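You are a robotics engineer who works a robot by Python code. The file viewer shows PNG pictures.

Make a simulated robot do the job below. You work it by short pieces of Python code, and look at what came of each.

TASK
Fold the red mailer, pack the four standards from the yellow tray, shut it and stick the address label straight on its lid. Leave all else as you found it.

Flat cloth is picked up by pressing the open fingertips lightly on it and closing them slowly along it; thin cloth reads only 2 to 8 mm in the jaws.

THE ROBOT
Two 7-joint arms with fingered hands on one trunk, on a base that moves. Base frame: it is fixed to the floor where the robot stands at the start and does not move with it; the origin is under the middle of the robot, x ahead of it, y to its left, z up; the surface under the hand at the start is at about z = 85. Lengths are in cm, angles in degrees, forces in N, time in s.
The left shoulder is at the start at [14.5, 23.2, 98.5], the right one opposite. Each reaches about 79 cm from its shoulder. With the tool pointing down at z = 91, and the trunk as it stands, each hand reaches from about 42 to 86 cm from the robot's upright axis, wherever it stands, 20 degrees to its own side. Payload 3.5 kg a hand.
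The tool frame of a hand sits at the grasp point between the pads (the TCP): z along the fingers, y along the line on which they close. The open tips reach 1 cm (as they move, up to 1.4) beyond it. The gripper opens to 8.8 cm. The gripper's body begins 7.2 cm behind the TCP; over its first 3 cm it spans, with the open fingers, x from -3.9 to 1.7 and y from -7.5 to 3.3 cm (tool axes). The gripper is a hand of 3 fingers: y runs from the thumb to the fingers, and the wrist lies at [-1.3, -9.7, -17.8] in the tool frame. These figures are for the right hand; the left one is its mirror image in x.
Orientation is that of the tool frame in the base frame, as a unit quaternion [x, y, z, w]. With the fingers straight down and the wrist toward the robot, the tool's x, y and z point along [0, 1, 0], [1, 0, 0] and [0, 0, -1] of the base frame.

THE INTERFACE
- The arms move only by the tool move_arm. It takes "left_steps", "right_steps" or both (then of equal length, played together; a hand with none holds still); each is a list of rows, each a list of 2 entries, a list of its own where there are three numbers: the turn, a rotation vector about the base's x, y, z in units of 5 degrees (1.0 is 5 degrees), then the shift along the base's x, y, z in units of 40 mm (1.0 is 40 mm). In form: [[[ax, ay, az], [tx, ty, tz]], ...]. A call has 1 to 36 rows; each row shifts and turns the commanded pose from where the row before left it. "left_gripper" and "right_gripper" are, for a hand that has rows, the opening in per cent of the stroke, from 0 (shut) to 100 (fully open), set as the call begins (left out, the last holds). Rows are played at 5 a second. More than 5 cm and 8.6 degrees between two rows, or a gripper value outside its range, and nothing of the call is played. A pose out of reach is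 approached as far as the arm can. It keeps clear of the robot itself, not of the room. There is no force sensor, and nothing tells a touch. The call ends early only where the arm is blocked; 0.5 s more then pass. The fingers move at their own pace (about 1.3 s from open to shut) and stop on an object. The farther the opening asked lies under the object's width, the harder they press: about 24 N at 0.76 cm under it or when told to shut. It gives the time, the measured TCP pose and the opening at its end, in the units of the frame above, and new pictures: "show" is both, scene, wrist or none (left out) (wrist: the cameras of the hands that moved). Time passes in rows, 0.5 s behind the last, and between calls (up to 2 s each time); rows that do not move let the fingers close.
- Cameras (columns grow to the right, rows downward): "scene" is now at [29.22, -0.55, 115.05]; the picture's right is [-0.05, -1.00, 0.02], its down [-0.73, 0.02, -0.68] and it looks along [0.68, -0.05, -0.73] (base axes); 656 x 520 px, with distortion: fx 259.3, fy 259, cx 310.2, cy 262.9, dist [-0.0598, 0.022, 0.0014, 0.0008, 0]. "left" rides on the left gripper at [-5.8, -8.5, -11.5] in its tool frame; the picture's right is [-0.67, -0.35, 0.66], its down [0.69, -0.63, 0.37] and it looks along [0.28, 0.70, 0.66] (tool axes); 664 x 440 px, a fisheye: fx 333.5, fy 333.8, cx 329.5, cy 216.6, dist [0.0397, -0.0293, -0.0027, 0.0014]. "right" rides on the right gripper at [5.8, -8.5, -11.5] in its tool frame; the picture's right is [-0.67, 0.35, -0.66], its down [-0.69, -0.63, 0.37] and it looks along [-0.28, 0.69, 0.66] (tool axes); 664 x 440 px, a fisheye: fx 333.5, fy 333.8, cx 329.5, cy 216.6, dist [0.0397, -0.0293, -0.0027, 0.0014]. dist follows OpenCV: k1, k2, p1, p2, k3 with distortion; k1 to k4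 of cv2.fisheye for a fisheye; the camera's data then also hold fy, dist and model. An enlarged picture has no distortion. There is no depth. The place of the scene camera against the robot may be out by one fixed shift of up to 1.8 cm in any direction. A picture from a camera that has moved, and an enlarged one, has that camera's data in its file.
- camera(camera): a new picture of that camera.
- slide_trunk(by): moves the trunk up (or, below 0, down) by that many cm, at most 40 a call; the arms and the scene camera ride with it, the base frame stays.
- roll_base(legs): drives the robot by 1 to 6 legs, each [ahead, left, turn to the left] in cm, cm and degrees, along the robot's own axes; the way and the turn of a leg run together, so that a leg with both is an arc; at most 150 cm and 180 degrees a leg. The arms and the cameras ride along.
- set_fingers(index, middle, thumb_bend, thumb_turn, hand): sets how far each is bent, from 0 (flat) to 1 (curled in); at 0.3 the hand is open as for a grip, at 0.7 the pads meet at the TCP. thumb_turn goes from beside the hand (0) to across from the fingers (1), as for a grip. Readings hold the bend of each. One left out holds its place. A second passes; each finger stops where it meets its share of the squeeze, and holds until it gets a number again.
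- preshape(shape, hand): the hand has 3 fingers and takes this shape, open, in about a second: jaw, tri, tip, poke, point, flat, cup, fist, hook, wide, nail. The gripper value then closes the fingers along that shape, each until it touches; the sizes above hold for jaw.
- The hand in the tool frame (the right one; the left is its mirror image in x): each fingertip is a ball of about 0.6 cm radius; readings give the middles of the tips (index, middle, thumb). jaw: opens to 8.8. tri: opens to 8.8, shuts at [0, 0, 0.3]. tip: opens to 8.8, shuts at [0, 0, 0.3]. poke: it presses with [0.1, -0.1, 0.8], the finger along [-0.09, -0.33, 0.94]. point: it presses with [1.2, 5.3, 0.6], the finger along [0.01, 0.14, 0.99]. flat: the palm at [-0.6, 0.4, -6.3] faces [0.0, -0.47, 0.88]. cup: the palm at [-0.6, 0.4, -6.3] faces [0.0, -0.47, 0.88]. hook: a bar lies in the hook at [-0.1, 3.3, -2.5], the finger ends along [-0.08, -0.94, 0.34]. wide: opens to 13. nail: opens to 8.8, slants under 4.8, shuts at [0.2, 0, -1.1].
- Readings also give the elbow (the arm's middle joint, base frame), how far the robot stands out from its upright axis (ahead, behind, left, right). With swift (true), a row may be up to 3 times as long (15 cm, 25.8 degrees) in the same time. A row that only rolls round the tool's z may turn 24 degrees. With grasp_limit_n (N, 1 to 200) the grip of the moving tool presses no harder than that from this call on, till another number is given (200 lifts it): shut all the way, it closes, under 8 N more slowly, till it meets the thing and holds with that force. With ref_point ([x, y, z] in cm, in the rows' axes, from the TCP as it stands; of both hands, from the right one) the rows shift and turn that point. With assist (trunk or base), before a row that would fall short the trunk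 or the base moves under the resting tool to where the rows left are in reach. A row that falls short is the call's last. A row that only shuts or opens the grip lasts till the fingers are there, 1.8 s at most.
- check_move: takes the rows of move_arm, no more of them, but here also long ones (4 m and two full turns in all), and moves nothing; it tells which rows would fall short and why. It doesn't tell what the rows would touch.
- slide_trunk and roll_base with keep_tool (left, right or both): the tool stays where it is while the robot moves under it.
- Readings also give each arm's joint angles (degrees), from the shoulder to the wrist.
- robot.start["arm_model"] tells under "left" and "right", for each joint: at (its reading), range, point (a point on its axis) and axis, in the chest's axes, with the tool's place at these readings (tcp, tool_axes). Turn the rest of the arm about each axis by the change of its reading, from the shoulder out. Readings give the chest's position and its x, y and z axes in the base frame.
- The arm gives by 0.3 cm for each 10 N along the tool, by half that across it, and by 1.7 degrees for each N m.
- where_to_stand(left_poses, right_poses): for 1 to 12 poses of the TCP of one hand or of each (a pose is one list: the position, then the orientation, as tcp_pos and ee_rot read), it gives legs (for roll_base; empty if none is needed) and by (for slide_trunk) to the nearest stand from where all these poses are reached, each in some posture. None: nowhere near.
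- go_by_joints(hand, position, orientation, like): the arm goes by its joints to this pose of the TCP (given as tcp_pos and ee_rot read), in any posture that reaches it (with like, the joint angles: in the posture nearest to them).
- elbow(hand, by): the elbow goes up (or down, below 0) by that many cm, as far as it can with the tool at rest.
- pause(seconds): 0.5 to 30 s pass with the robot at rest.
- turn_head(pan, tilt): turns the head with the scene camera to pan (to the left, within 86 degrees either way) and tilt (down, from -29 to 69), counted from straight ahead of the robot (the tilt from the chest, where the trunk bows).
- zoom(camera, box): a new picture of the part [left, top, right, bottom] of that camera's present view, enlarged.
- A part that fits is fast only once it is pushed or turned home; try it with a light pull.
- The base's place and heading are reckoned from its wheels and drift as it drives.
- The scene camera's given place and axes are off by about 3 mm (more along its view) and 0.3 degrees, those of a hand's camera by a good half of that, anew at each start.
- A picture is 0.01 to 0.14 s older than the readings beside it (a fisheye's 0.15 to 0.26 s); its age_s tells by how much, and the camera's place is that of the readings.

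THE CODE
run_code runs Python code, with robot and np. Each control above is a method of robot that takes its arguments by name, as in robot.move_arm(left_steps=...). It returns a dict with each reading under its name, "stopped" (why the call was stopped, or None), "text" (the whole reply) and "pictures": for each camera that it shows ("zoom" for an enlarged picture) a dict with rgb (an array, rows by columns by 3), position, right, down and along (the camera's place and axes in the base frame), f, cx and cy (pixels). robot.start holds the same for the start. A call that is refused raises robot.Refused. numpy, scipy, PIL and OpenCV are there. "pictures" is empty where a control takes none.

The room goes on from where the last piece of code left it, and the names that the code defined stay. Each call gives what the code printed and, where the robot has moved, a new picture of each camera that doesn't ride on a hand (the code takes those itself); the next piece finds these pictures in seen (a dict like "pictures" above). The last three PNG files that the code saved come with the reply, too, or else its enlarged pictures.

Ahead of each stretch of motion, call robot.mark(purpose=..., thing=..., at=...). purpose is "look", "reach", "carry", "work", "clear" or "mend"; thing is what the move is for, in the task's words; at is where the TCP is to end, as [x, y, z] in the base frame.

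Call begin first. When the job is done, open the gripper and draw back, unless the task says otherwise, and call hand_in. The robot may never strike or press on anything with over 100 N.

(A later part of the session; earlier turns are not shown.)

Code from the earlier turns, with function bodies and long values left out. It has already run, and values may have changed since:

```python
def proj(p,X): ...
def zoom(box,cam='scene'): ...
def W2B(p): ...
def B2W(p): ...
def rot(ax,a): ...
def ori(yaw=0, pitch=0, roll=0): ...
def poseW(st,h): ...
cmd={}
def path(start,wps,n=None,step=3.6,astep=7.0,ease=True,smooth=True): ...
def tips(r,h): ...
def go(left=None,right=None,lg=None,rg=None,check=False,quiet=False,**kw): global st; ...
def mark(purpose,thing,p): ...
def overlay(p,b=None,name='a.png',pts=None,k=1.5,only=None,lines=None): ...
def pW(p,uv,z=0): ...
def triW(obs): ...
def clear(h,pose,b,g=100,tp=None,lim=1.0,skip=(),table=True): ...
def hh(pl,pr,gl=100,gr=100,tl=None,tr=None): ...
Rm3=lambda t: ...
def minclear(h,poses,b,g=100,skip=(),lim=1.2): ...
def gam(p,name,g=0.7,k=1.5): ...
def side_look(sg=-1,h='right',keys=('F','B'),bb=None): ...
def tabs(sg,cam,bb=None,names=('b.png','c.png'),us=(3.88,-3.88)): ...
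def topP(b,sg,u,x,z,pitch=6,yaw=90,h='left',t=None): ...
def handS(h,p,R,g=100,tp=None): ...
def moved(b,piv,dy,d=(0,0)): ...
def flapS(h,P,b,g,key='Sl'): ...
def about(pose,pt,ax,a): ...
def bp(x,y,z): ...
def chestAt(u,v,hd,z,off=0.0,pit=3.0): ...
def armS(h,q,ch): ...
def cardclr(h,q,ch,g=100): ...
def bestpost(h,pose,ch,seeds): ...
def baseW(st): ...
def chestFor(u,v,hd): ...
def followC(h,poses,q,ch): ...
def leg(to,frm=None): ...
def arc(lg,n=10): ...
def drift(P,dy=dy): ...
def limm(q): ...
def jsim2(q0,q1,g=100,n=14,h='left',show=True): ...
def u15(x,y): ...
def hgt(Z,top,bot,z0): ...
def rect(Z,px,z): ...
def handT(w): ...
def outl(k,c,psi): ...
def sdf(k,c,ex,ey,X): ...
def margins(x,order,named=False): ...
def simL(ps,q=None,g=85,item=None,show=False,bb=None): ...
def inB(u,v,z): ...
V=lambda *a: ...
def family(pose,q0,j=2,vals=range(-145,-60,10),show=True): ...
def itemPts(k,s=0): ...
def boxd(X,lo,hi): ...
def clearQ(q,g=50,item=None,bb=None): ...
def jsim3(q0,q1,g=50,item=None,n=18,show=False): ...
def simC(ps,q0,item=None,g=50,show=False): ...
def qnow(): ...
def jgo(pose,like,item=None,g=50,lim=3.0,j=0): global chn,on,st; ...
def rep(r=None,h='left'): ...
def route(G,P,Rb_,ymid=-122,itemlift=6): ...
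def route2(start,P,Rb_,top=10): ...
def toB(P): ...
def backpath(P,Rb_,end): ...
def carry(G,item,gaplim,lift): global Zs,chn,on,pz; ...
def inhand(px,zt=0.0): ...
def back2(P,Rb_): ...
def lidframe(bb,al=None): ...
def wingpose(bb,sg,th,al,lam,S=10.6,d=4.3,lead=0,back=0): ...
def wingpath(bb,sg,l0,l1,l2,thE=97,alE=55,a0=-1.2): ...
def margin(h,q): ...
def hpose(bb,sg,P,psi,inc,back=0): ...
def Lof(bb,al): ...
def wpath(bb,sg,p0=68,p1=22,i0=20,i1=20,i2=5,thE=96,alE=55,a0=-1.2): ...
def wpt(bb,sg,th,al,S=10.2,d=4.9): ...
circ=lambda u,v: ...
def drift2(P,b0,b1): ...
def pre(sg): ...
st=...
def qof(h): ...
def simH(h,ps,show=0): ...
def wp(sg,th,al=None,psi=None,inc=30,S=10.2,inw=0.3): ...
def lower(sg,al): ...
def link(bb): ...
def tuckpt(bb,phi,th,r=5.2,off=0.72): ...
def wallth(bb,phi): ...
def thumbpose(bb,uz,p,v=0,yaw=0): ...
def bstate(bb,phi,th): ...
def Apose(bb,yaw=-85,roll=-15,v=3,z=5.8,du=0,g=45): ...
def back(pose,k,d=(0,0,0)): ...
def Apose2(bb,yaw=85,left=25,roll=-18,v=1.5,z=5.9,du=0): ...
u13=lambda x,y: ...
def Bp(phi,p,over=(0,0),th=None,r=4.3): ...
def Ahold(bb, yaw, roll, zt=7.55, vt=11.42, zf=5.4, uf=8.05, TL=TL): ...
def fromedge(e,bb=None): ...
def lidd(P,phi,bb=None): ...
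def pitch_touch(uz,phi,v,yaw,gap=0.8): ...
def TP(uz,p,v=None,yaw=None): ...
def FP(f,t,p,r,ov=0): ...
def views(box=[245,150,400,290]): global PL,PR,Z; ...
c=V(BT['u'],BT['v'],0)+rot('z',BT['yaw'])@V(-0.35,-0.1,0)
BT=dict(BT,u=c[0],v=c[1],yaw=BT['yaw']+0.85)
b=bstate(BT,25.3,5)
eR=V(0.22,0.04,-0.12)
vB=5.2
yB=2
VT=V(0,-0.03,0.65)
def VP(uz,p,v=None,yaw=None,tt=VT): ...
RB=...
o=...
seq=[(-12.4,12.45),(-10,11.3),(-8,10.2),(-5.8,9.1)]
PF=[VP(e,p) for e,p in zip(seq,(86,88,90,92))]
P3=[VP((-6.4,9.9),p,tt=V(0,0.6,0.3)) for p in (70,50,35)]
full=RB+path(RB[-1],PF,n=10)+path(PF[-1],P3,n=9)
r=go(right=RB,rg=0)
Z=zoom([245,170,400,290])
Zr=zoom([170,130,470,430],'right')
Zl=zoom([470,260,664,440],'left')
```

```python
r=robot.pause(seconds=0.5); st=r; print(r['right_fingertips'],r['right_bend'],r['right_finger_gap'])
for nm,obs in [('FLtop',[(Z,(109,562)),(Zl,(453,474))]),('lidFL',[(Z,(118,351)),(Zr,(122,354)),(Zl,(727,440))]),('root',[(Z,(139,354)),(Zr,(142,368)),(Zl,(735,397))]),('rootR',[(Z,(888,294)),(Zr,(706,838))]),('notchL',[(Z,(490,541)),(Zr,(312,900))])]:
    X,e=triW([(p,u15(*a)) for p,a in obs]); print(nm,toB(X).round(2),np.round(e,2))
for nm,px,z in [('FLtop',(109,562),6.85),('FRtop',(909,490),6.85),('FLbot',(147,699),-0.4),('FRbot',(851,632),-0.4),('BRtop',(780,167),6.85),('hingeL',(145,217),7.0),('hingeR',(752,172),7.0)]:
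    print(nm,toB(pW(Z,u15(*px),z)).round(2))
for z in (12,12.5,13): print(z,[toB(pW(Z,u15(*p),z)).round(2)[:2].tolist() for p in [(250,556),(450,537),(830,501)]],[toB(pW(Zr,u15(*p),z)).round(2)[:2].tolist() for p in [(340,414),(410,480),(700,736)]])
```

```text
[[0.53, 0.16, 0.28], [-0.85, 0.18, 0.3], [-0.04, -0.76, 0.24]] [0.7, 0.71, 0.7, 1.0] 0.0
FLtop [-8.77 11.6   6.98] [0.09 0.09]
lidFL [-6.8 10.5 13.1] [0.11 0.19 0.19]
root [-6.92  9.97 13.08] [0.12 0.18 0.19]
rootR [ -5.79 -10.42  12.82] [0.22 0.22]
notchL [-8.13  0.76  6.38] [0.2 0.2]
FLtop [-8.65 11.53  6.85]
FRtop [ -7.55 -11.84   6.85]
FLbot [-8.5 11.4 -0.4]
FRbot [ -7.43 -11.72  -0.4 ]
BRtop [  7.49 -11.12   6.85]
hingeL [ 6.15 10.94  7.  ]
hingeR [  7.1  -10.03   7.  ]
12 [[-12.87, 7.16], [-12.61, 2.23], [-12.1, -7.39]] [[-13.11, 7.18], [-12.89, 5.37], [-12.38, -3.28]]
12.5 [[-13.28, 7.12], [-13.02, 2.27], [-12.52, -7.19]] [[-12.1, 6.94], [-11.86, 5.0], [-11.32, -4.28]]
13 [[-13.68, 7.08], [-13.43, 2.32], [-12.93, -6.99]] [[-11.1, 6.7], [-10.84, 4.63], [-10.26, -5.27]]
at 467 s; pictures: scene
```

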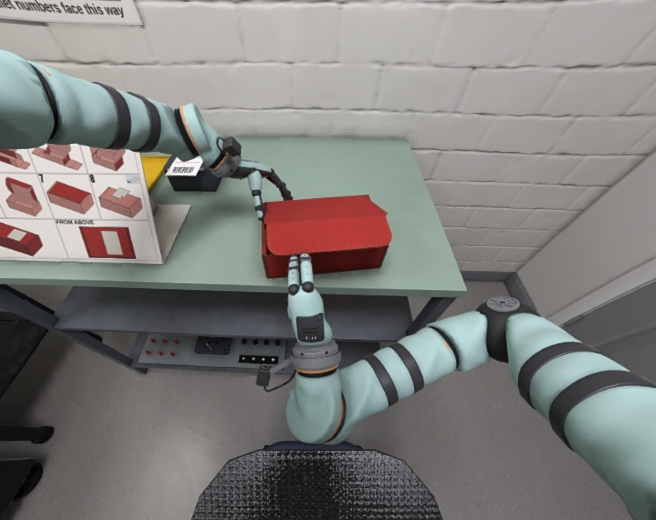

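```python
TR=np.array(st['right_fingertips'])
c=V(BT['u'],BT['v'],0)+rot('z',BT['yaw'])@V(-0.65,-0.1,0)
BT=dict(BT,u=c[0],v=c[1],yaw=BT['yaw']+2.65); b=bstate(BT,25,7); Rb=rot('z',BT['yaw'])
pts=tips(st,'right'); print(toB(pts).round(2).tolist(),toB(tips(st,'left')).round(2).tolist())
Zr=zoom([255,215,385,345],'right'); overlay(Zr,b,'r.png',only=['T'],pts=pts)
Z=zoom([270,235,325,280]); overlay(Z,b,'z.png',only=['T','F'],pts=pts)
print(proj(Zr,W2B(pts))*1.5,proj(Z,W2B(pts))*1.5)
```

```text
[[-13.51, 6.44, 12.82], [-13.51, 5.05, 12.84], [-13.63, 5.87, 11.9]] [[9.27, 6.07, 6.01], [9.78, 6.94, 5.02], [1.65, 12.01, 8.15]]
[[387.46 413.98]
 [533.46 546.92]
 [395.4  582.87]] [[426.27 433.46]
 [588.66 416.6 ]
 [498.17 502.78]]
at 467 s; pictures: r.png, z.png
```

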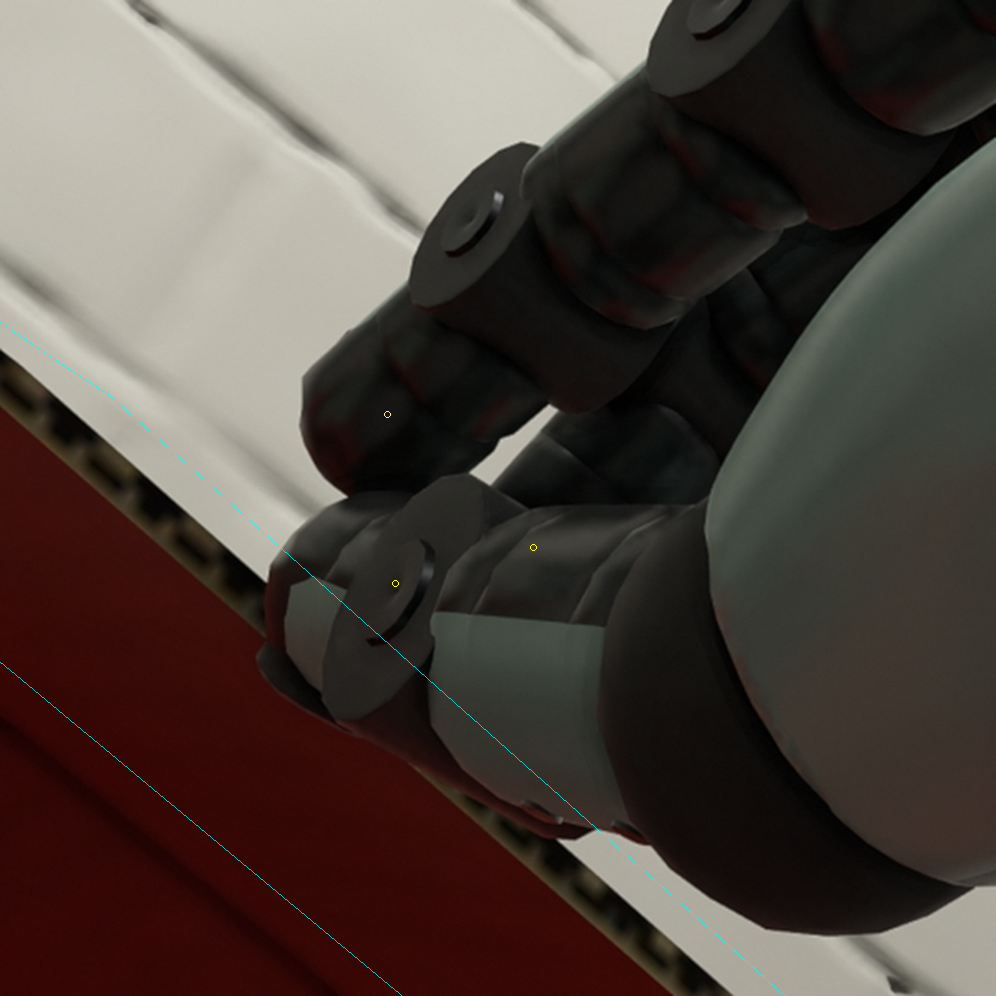

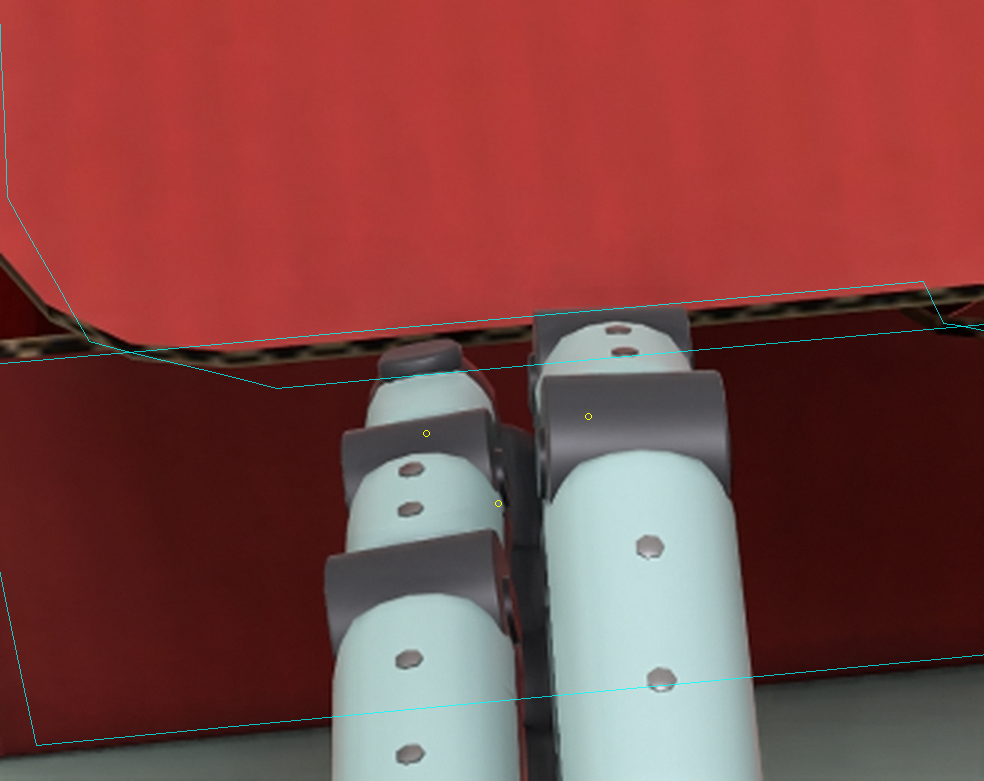

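```python
def plane(p,a,c):
    o=toB(B2W(p['position'])); A=toB(pW(p,u15(*a),11.0)); C=toB(pW(p,u15(*c),11.0)); n=np.cross(A-o,C-o); n/=np.linalg.norm(n); return n,n@o
n1,d1=plane(Zr,(130,487),(640,935)); n2,d2=plane(Z,(300,353),(800,305))
for v in (3,5.7,7):
    print(v,np.linalg.solve(np.array([n1[[0,2]],n2[[0,2]]]),[d1-n1[1]*v,d2-n2[1]*v]).round(2))
print(toB(poseW(st,'right')[0]),poseW(st,'right')[0]-cmd['right'][0])
gam(Zr,'r.png',0.5,1.5)
```

```text
3 [-11.88  12.09]
5.7 [-11.9   12.08]
7 [-11.9   12.08]
[-13.81   5.91  12.68] [ 0.15  0.02 -0.12]
at 467 s; pictures: r.png
```

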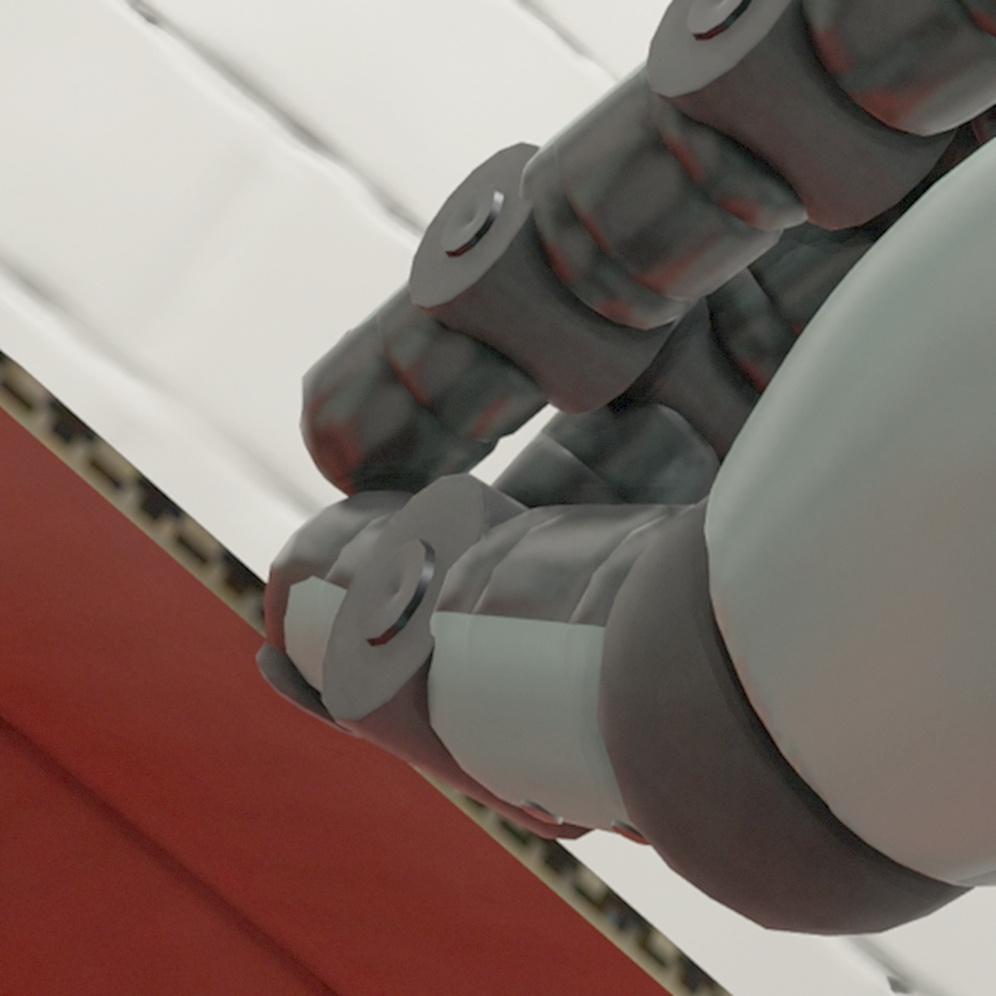

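```python
eR=V(0.15,0.02,-0.12); vB=5.8; yB=-1.5; VT=V(0,-0.28,0.8)
wps=[VP((-12.4,12.12),86,5.85,-0.8),VP((-10.5,12.05),87),VP((-8.3,11.15),88,5.7,-2),VP((-6.0,10.15),89,5.6,-2.5),VP((-3.65,9.3),90,5.5,-2.5)]
RB=path(cmd['right'],wps[:1],n=2)+path(wps[0],wps[1:],n=12)
print([toB(p+eR+R@VT).round(1)[[0,2]].tolist() for p,R in RB]); simH('right',RB)
mark('work','tuck flap of the red mailer',RB[-1][0])
r=go(right=RB)
print(toB(tips(r,'left')).round(2).tolist(),toB(tips(r,'right')).round(2).tolist()); print(r['left_fingertips'],r['right_fingertips'])
Z=zoom([245,160,400,290]); gam(Z,'z.png',0.7,1.5)
Zr=zoom([130,90,480,440],'right'); gam(Zr,'r.png',0.55,1.5)
Zl=zoom([430,200,664,440],'left'); gam(Zl,'l.png',0.6,1.5)
```

```text
[[-12.6, 12.1], [-12.3, 11.9], [-11.8, 11.9], [-11.0, 11.8], [-10.2, 11.8], [-9.4, 11.5], [-8.6, 11.1], [-7.8, 10.8], [-7.0, 10.4], [-6.3, 10.1], [-5.5, 9.8], [-4.7, 9.5], [-3.9, 9.2], [-3.5, 9.1]]
right 14 err 0.0 margin 25 dq 2.0 card 24.3 end [  68.   21.  -91.   97.  -25. -126.  147.]
left tcp [-0.55 11.75  6.98] err [ 0.18  0.09 -0.26] aerr [-0.2 -0.   0. ] gap 8.52 bend [0.32, 0.3, 0.3, 0.97] elbow [-26.  32.  36.] q [ 118.   42. -132.   68.   -8.   47.  148.]
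    tips [[3.47, 9.18, 5.98], [3.95, 10.14, 5.01], [-4.89, 13.83, 8.14]]
right tcp [-9.67  6.52  9.16] err [ 0.21  0.07 -0.29] aerr [ 0.2 -0.  -0. ] gap 0.0 bend [0.72, 0.72, 0.72, 1.0] elbow [-26. -24.  10.] q [  68.   21.  -91.   96.  -25. -126.  147.]
    tips [[-9.58, 7.17, 9.04], [-9.42, 5.69, 9.27], [-9.77, 6.43, 9.6]]
t 470.4 chest [-58.03   1.02  25.36]
[[9.16, 6.08, 5.98], [9.79, 6.95, 5.01], [1.66, 12.01, 8.14]] [[-4.04, 6.19, 9.04], [-4.12, 4.71, 9.27], [-4.35, 5.49, 9.6]]
[[-0.49, 4.85, 0.19], [0.93, 5.08, 0.36], [-0.07, -4.94, 0.02]] [[0.64, -0.12, 0.16], [-0.85, 0.11, 0.15], [-0.08, 0.44, -0.11]]
at 470 s; pictures: scene, z.png, r.png, l.png
```

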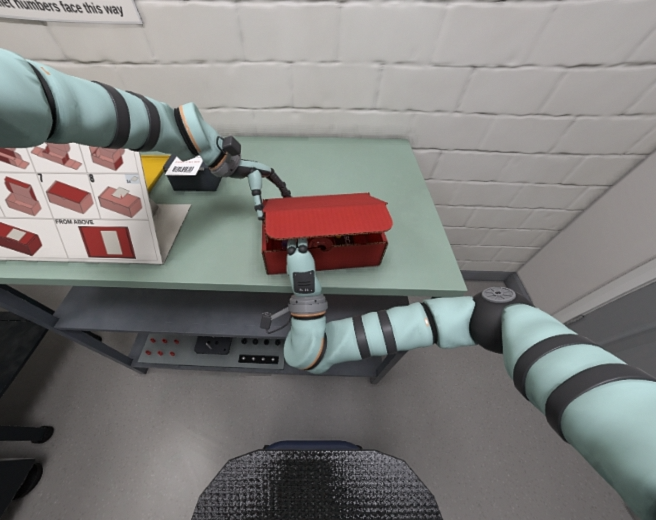

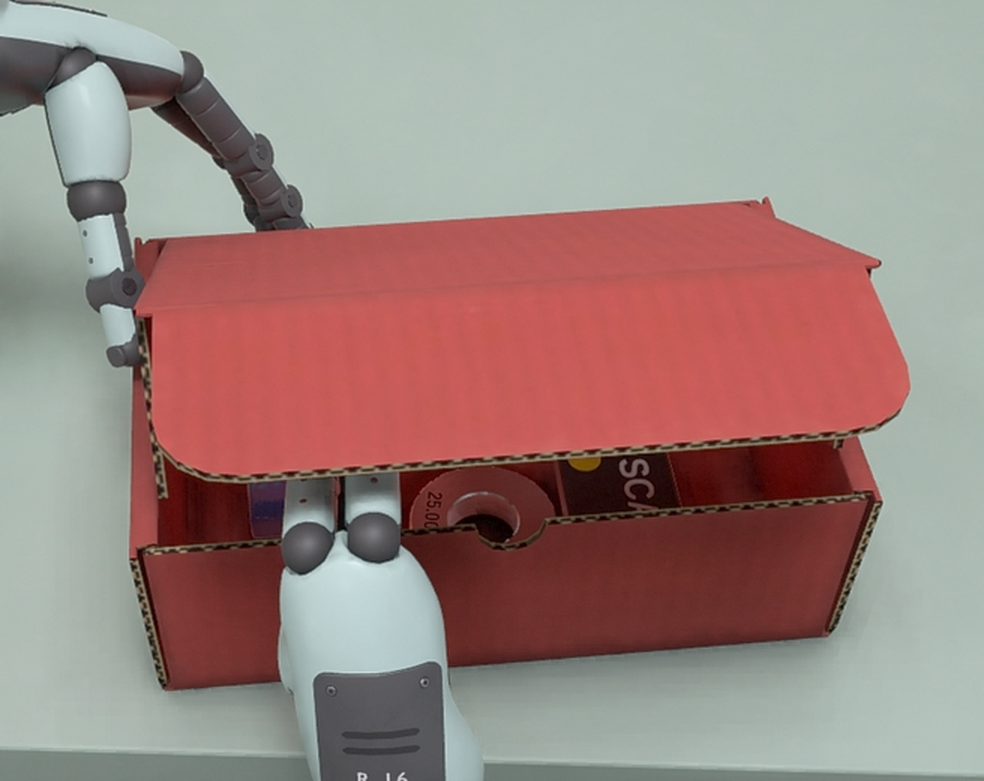

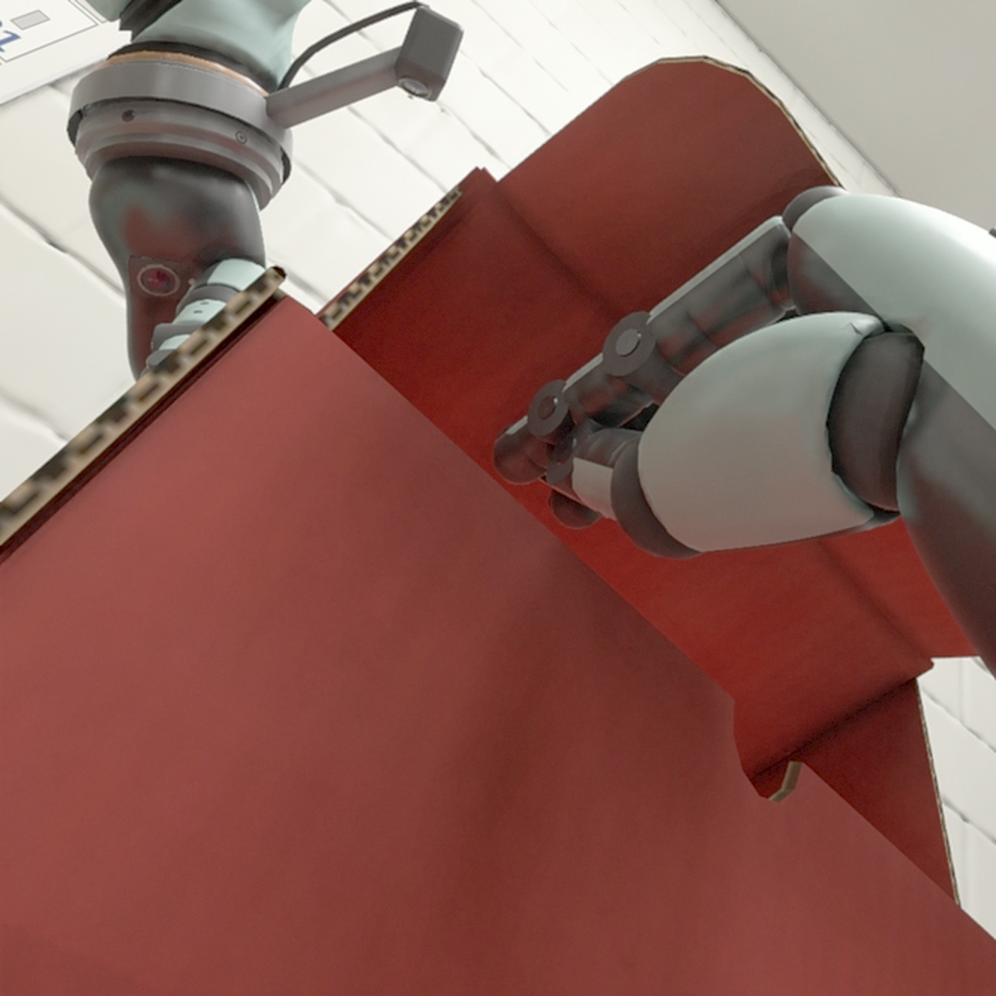

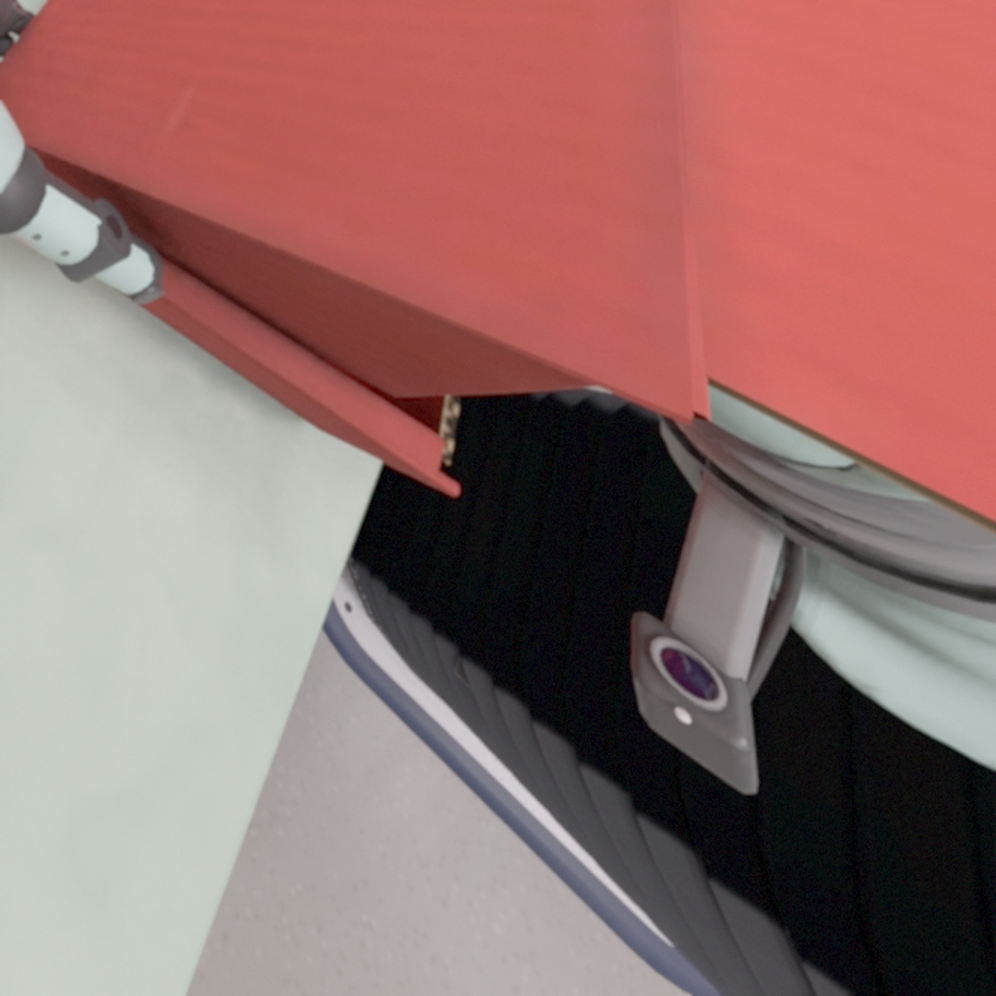

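```python
for nm,obs in [('FLtop',[(Z,(131,558)),(Zr,(277,268)),(Zl,(458,493))]),('lidFL',[(Z,(136,313)),(Zr,(479,170)),(Zl,(700,416))]),('root',[(Z,(153,316)),(Zr,(498,180)),(Zl,(709,382))]),('rootR',[(Z,(868,267)),(Zr,(932,660))])]:
    X,e=triW([(p,u15(*a)) for p,a in obs]); print(nm,toB(X).round(2),np.round(e,2))
for nm,px,z in [('FLtop',(131,558),6.85),('FRtop',(883,502),6.85),('FLbot',(166,689),-0.4),('FRbot',(829,636),-0.4),('BRtop',(768,198),6.85),('BLtop',(138,240),6.85)]:
    print(nm,toB(pW(Z,u15(*px),z)).round(2))
def plane(p,a,c,z=11.0):
    o=toB(B2W(p['position'])); A=toB(pW(p,u15(*a),z)); C=toB(pW(p,u15(*c),z)); n=np.cross(A-o,C-o); n/=np.linalg.norm(n); return n,n@o
n1,d1=plane(Z,(260,477),(800,438))
o=toB(B2W(Zr['position']))
for px in [(790,112),(835,178)]:
    q=toB(pW(Zr,u15(*px),12)); t=(d1-n1@o)/(n1@(q-o)); print('edge',(o+t*(q-o)).round(2))
```

```text
FLtop [-6.61 12.05  6.82] [0.13 0.14 0.18]
lidFL [-4.13 10.76 14.33] [0.06 0.14 0.16]
root [-4.3  10.3  14.32] [0.07 0.09 0.13]
rootR [ -4.52 -10.08  14.08] [0.23 0.23]
FLtop [-6.54 11.95  6.85]
FRtop [ -6.96 -11.42   6.85]
FLbot [-6.39 11.83 -0.4 ]
FRbot [ -6.8  -11.32  -0.4 ]
BRtop [  8.15 -11.63   6.85]
BLtop [ 8.42 11.65  6.85]
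edge [-10.75   7.84  14.53]
edge [-10.74   6.18  14.49]
at 470 s; pictures: none, as the robot has not moved
```

```python
c=V(BT['u'],BT['v'],0)+rot('z',BT['yaw'])@V(0.76,0.2,0)
BT=dict(BT,u=c[0],v=c[1],yaw=BT['yaw']-1.0); b=bstate(BT,30.7,-1.3); Rb=rot('z',BT['yaw'])
eR=V(0.18,0.05,-0.2); vB=5.4; yB=0
print(BT['yaw'],toB(poseW(st,'right')[0]).round(2),toB(tips(st,'left')).round(2).tolist())
print(clear('right',poseW(st,'right'),b,0,tp=st['right_fingertips'],lim=1.2))
def VP(uz,p,tt,v=None,yaw=None):
    R=ori(BT['yaw']+(yB if yaw is None else yaw),p); return (inB(uz[0],vB if v is None else v,uz[1])-R@V(*tt)-eR,R)
Z0=(0,0,0)
p0=cmd['right']; w1=(p0[0]+Rb@V(-1.0,0,0.65),p0[1])
RB=[w1]+path(w1,[VP((-9.5,10.0),88,Z0,yaw=-1),VP((-13.4,11.8),74,Z0),VP((-14.0,14.6),52,Z0),VP((-12.8,15.9),36,Z0)],n=11)
print(minclear('right',[(p+eR,R) for p,R in RB],b,6,lim=1.0))
print([toB(p+eR).round(1)[[0,2]].tolist() for p,R in RB]); simH('right',RB,3); go(right=RB,check=True)
```

```text
8.25 [-5.08  5.28  9.16] [[8.3, 6.03, 5.98], [8.91, 6.91, 5.01], [0.69, 11.83, 8.14]]
{'th/F': 0.83}
{'th/F': (0.98, 0), 'idx/T': (0.82, 2), 'mid/T': (0.81, 1), 'idxtip/T': (0.82, 6), 'midtip/T': (0.76, 6)}
[[-6.1, 9.9], [-7.8, 9.9], [-10.3, 10.1], [-12.3, 10.9], [-13.4, 11.8], [-13.7, 12.6], [-13.9, 13.4], [-14.0, 14.1], [-14.0, 14.7], [-13.7, 15.3], [-13.1, 15.7], [-12.8, 15.9]]
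right 12 err 0.0 margin 9 dq 8.0 card 24.9 end [  55.    4.  -47.  133.   32. -147.  101.]
    0 [-10.9   6.3  10.1] [  68.   22.  -91.  100.  -25. -128.  145.] [-26. -24.  10.]
    3 [-17.    5.6  11.1] [  64.   23.  -89.  118.  -18. -133.  134.] [-27. -25.   8.]
    6 [-18.6   5.3  13.6] [  62.   21.  -77.  132.    1. -135.  120.] [-27. -24.   7.]
    9 [-18.4   5.4  15.5] [  57.   11.  -57.  135.   23. -142.  107.] [-29. -20.   5.]
12 rows: every row is in reach
right fingertips at the last pose, as now bent (base frame): [[36.1, 8.0, 101.3], [35.8, 6.5, 101.4], [36.2, 7.2, 101.9]]
at 470 s; pictures: scene
```

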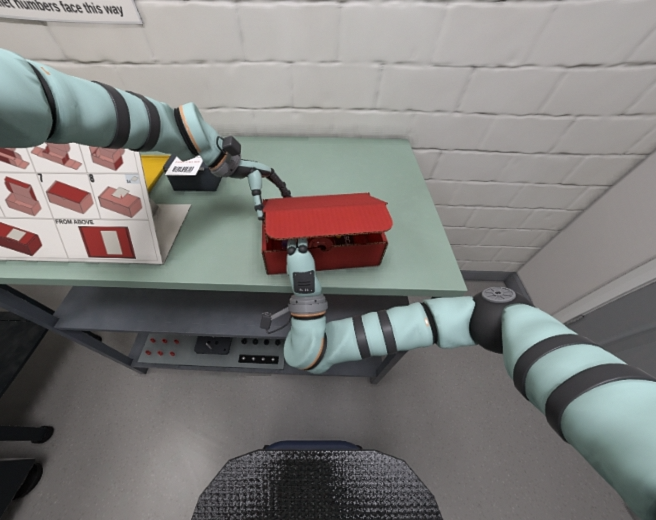

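```python
w1=(p0[0]+Rb@V(-1.0,0,0.45),p0[1])
RB=[w1]+path(w1,[VP((-9.5,9.7),88,Z0,yaw=-1),VP((-13.4,11.5),74,Z0),VP((-14.0,14.6),52,Z0),VP((-12.8,15.9),36,Z0)],n=11)
mark('mend','tuck flap of the red mailer',RB[-1][0])
r=go(right=RB,rg=6)
print(toB(tips(r,'left')).round(2).tolist(),toB(tips(r,'right')).round(2).tolist()); print(r['left_fingertips'],r['right_fingertips'])
pts=tips(st,'right')
Z=zoom([245,160,400,290]); overlay(Z,b,'z.png',only=['T','F'],pts=pts)
Zr=zoom([200,170,440,410],'right'); overlay(Zr,b,'r.png',only=['T'],pts=pts)
Zl=zoom([430,200,664,440],'left'); overlay(Zl,b,'l.png',only=['T','al'],pts=pts)
```

```text
left tcp [-0.58 11.77  6.99] err [ 0.15  0.11 -0.25] aerr [-0.2 -0.  -0. ] gap 8.77 bend [0.3, 0.3, 0.3, 0.97] elbow [-26.  32.  36.] q [ 118.   42. -132.   68.   -8.   47.  148.]
    tips [[3.47, 9.1, 6.06], [3.92, 10.16, 5.02], [-4.91, 13.85, 8.15]]
right tcp [-17.37   5.45  15.91] err [ 0.13 -0.03 -0.19] aerr [-0.   0.4 -0.1] gap 0.36 bend [0.72, 0.71, 0.76, 1.0] elbow [-31. -18.   4.] q [  56.    5.  -47.  132.   33. -146.  102.]
    tips [[-17.4, 5.98, 15.84], [-16.91, 4.59, 16.1], [-17.08, 5.4, 16.45]]
t 473.3 chest [-58.17   1.06  25.44]
[[8.29, 5.95, 6.06], [8.88, 6.93, 5.02], [0.68, 11.85, 8.15]] [[-12.81, 5.85, 15.84], [-12.53, 4.41, 16.1], [-12.58, 5.23, 16.45]]
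[[-0.6, 4.91, 0.17], [0.93, 5.08, 0.36], [-0.07, -4.94, 0.02]] [[0.53, -0.01, 0.08], [-0.92, 0.38, 0.04], [-0.09, 0.54, -0.28]]
at 473 s; pictures: scene, z.png, r.png, l.png
```

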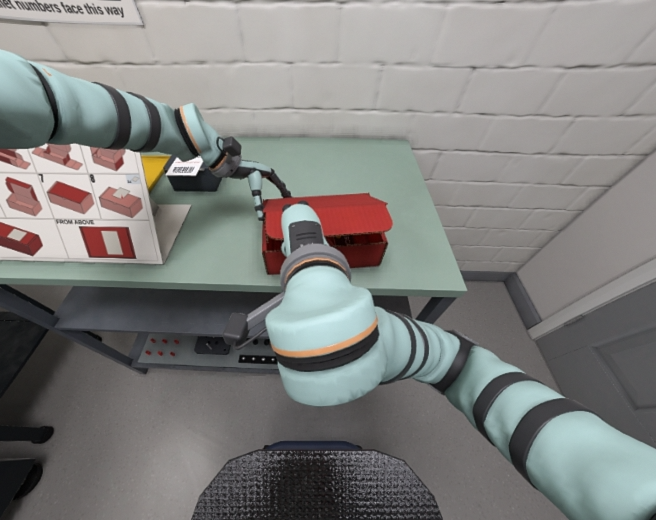

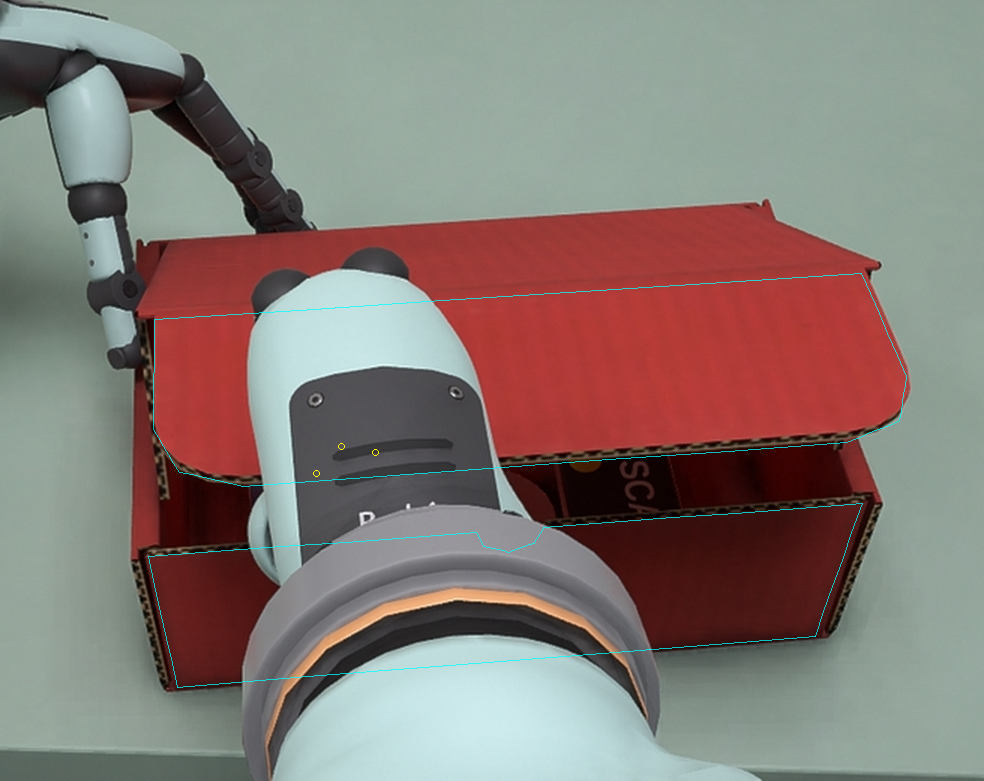

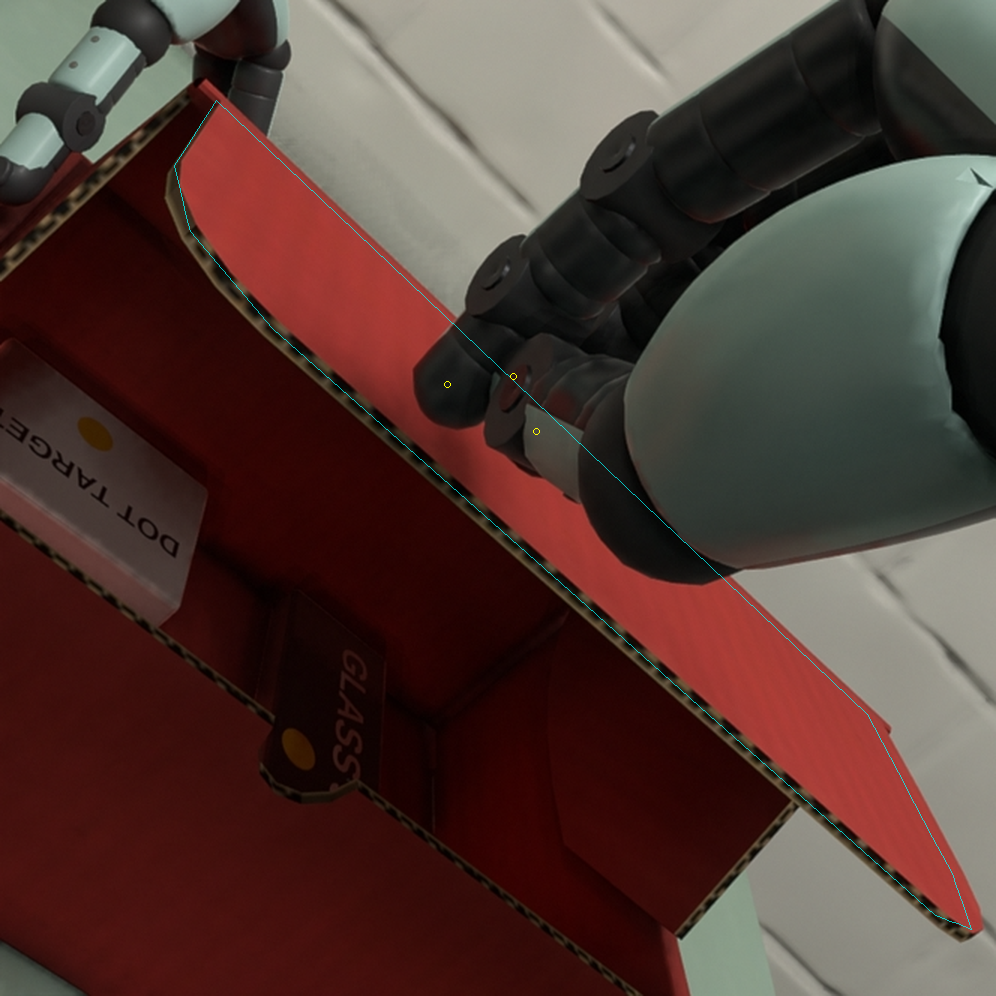

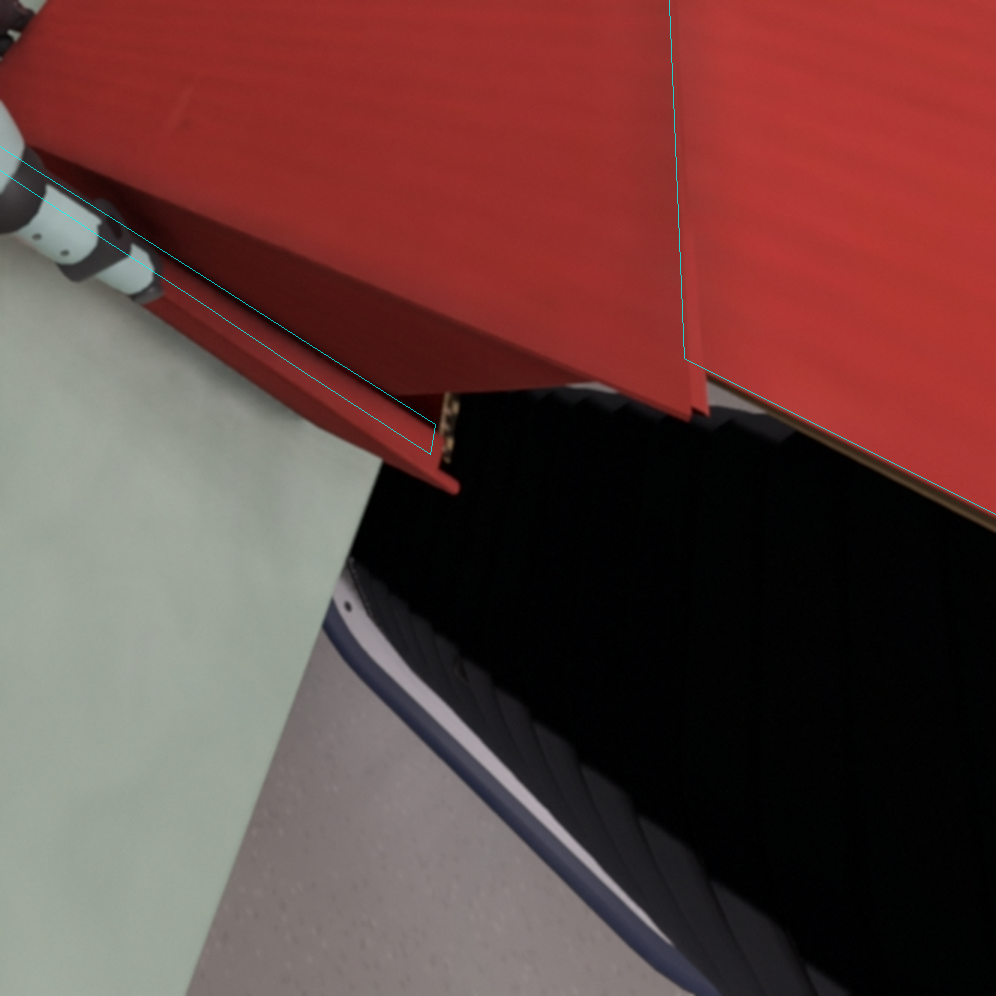

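```python
r=robot.set_fingers(index=0.665,middle=0.675,thumb_bend=0.67,thumb_turn=1.0,hand='right'); st=r
print(r['right_fingertips'],r['right_bend'],r['right_finger_gap'],toB(tips(r,'right')).round(2).tolist())
pts=tips(st,'right')
Zr=zoom([255,215,385,345],'right'); overlay(dict(Zr,rgb=(255*(np.asarray(Zr['rgb'])/255.)**0.55).astype(np.uint8)),b,'r.png',only=['T'],pts=pts)
```

```text
[[0.45, 0.06, 0.01], [-0.89, 0.54, 0.14], [-0.09, 0.54, -0.28]] [0.72, 0.71, 0.76, 1.0] 0.0 [[-12.8, 5.77, 15.95], [-12.34, 4.42, 16.12], [-12.58, 5.22, 16.46]]
at 474 s; pictures: scene, r.png
```

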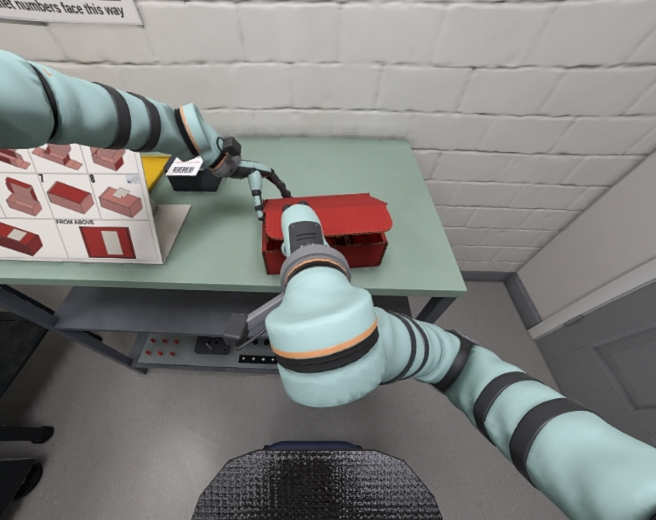

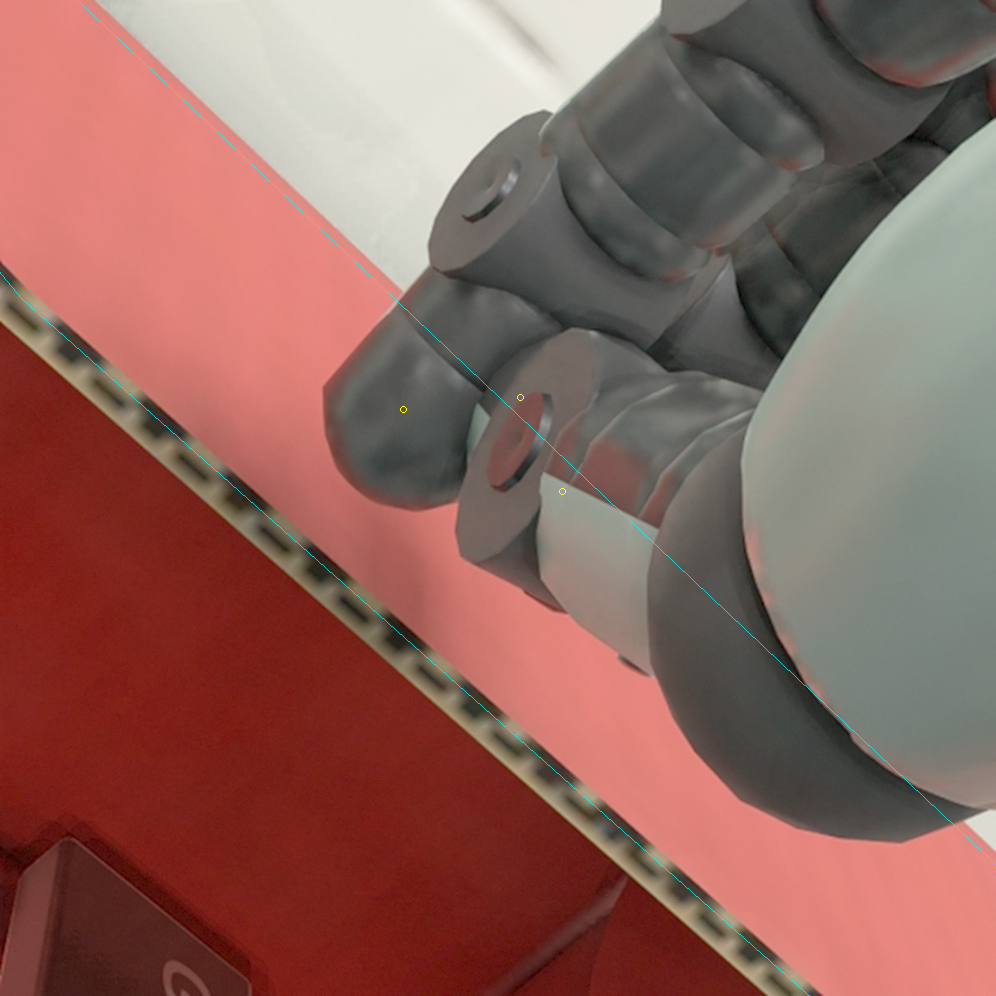

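```python
mark('mend','tuck flap of the red mailer',cmd['right'][0])
r=go(right=[cmd['right']],rg=28,quiet=True)
print(r['right_fingertips'],r['right_bend'],r['right_finger_gap'],r['t'])
if r['right_fingertips'][2][1]<-1.2:
    r=go(right=[cmd['right']],rg=6,quiet=True)
    print(r['right_fingertips'],r['right_bend'],r['right_finger_gap'],r['t'])
pts=tips(st,'right'); print(toB(pts).round(2).tolist())
Zr=zoom([255,215,385,345],'right'); overlay(dict(Zr,rgb=(255*(np.asarray(Zr['rgb'])/255.)**0.55).astype(np.uint8)),b,'r.png',only=['T'],pts=pts)
```

```text
[[0.53, 1.88, 0.27], [-0.97, 1.77, 0.32], [0.01, -1.93, 0.26]] [0.59, 0.59, 0.6, 1.0] 2.28 475.1
[[0.48, 0.85, 0.32], [-0.96, 0.92, 0.44], [0.0, -0.88, 0.3]] [0.67, 0.67, 0.68, 1.0] 0.36 476.2
[[-11.98, 5.8, 16.16], [-11.86, 4.36, 16.1], [-13.4, 5.33, 15.16]]
at 476 s; pictures: scene, r.png
```

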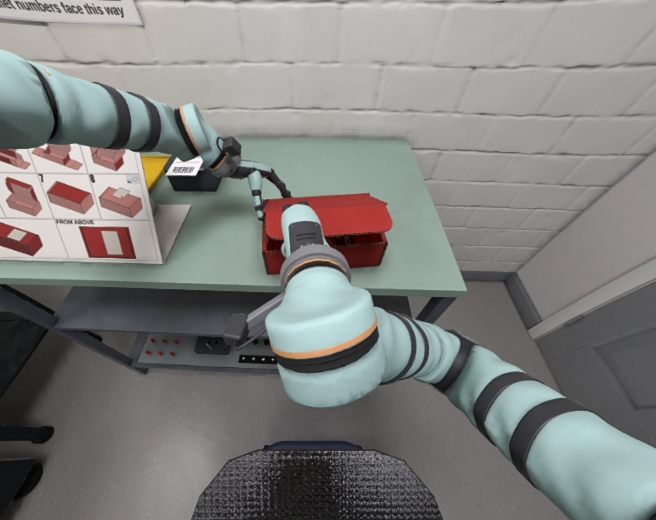

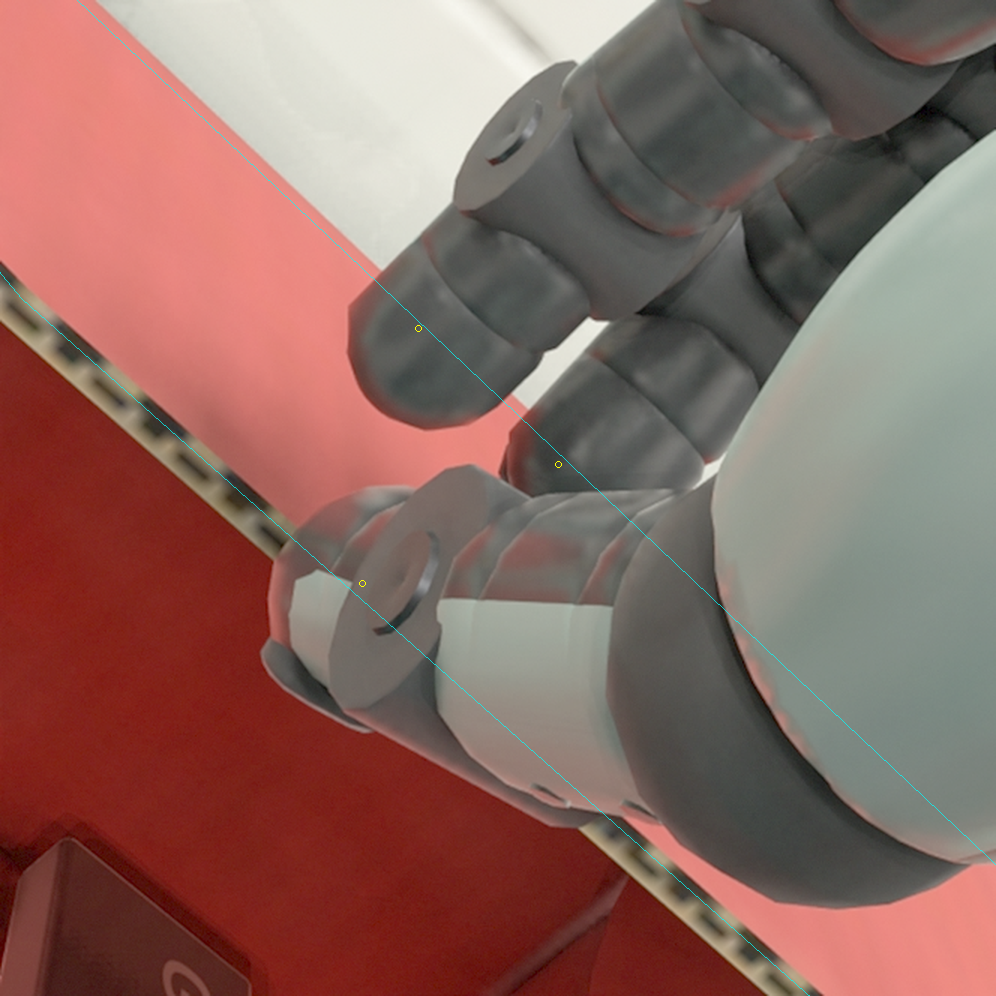

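```python
eR=V(0.15,0.0,-0.2); VT=(0,-0.28,0.45)
def edge(phi,f,ll=14.3,lt=6.45):
    H,_=link(BT); a=np.radians(phi); t=np.radians(f-phi); return H+ll*V(-np.cos(a),np.sin(a))+lt*V(-np.cos(t),-np.sin(t))
print(toB(poseW(st,'right')[0]+poseW(st,'right')[1]@V(*VT)).round(2),edge(30.7,29.4))
app=[VP((-12.1,14.85),35,VT),VP((-11.65,14.2),34,VT)]
sch=[(30.3,30,0.45,34),(31,36,0.75,36),(33,46,1.0,42),(35.5,61,1.25,53),(37,80,1.35,70)]
wps=[VP(edge(a,f)+V(c,0),p,VT) for a,f,c,p in sch]
RB=path(cmd['right'],app,n=3)+path(app[-1],wps,n=10)
print([toB(p+eR+R@V(*VT)).round(1)[[0,2]].tolist() for p,R in RB]); simH('right',RB)
mark('work','tuck flap of the red mailer',RB[-1][0])
r=go(right=RB)
print(toB(tips(r,'left')).round(2).tolist(),toB(tips(r,'right')).round(2).tolist()); print(r['left_fingertips'],r['right_fingertips'])
b=bstate(BT,37,43); pts=tips(st,'right')
Z=zoom([245,160,400,290]); overlay(Z,b,'z.png',only=['T','F'],pts=pts)
def g55(Z,g=0.55): return dict(Z,rgb=(255*(np.asarray(Z['rgb'])/255.)**g).astype(np.uint8))
Zr=zoom([200,150,440,390],'right'); overlay(g55(Zr),b,'r.png',only=['T'],pts=pts)
Zl=zoom([430,200,664,440],'left'); overlay(Zl,b,'l.png',only=['T','al'],pts=pts)
```

```text
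[-12.82   5.33  15.39] [-11.58  14.37]
[[-12.4, 15.1], [-11.9, 14.6], [-11.6, 14.2], [-10.9, 13.9], [-10.4, 13.4], [-10.0, 13.2], [-9.6, 12.9], [-9.2, 12.6], [-8.8, 12.3], [-8.5, 11.9], [-8.1, 11.6], [-7.8, 11.3], [-7.6, 11.1]]
right 13 err 0.0 margin 12 dq 5.0 card 28.3 end [  65.   25.  -80.  118.  -10. -121.  126.]
left tcp [-0.51 11.8   7.02] err [ 0.22  0.13 -0.22] aerr [-0.1 -0.2  0.4] gap 8.78 bend [0.29, 0.3, 0.3, 0.97] elbow [-26.  32.  37.] q [ 118.   42. -132.   68.   -8.   47.  148.]
    tips [[3.8, 9.16, 6.07], [4.02, 10.22, 5.07], [-4.86, 13.84, 8.16]]
right tcp [-12.71   6.42  11.71] err [-0.03  0.19 -0.04] aerr [ 0.1 -0.1 -0. ] gap 0.39 bend [0.67, 0.65, 0.68, 1.0] elbow [-26. -26.   9.] q [  65.   24.  -80.  118.  -11. -121.  126.]
    tips [[-12.19, 6.98, 12.4], [-11.92, 5.52, 12.56], [-12.72, 6.42, 10.78]]
t 479.3 chest [-58.16   1.03  25.44]
[[8.62, 5.96, 6.07], [8.99, 6.98, 5.07], [0.72, 11.83, 8.16]] [[-7.52, 6.1, 12.4], [-7.46, 4.61, 12.56], [-8.12, 5.62, 10.78]]
[[-0.52, 5.11, 0.09], [0.93, 5.08, 0.36], [-0.07, -4.94, 0.02]] [[0.48, 0.85, 0.32], [-1.0, 1.02, 0.32], [0.0, -0.88, 0.3]]
at 479 s; pictures: scene, z.png, r.png, l.png
```

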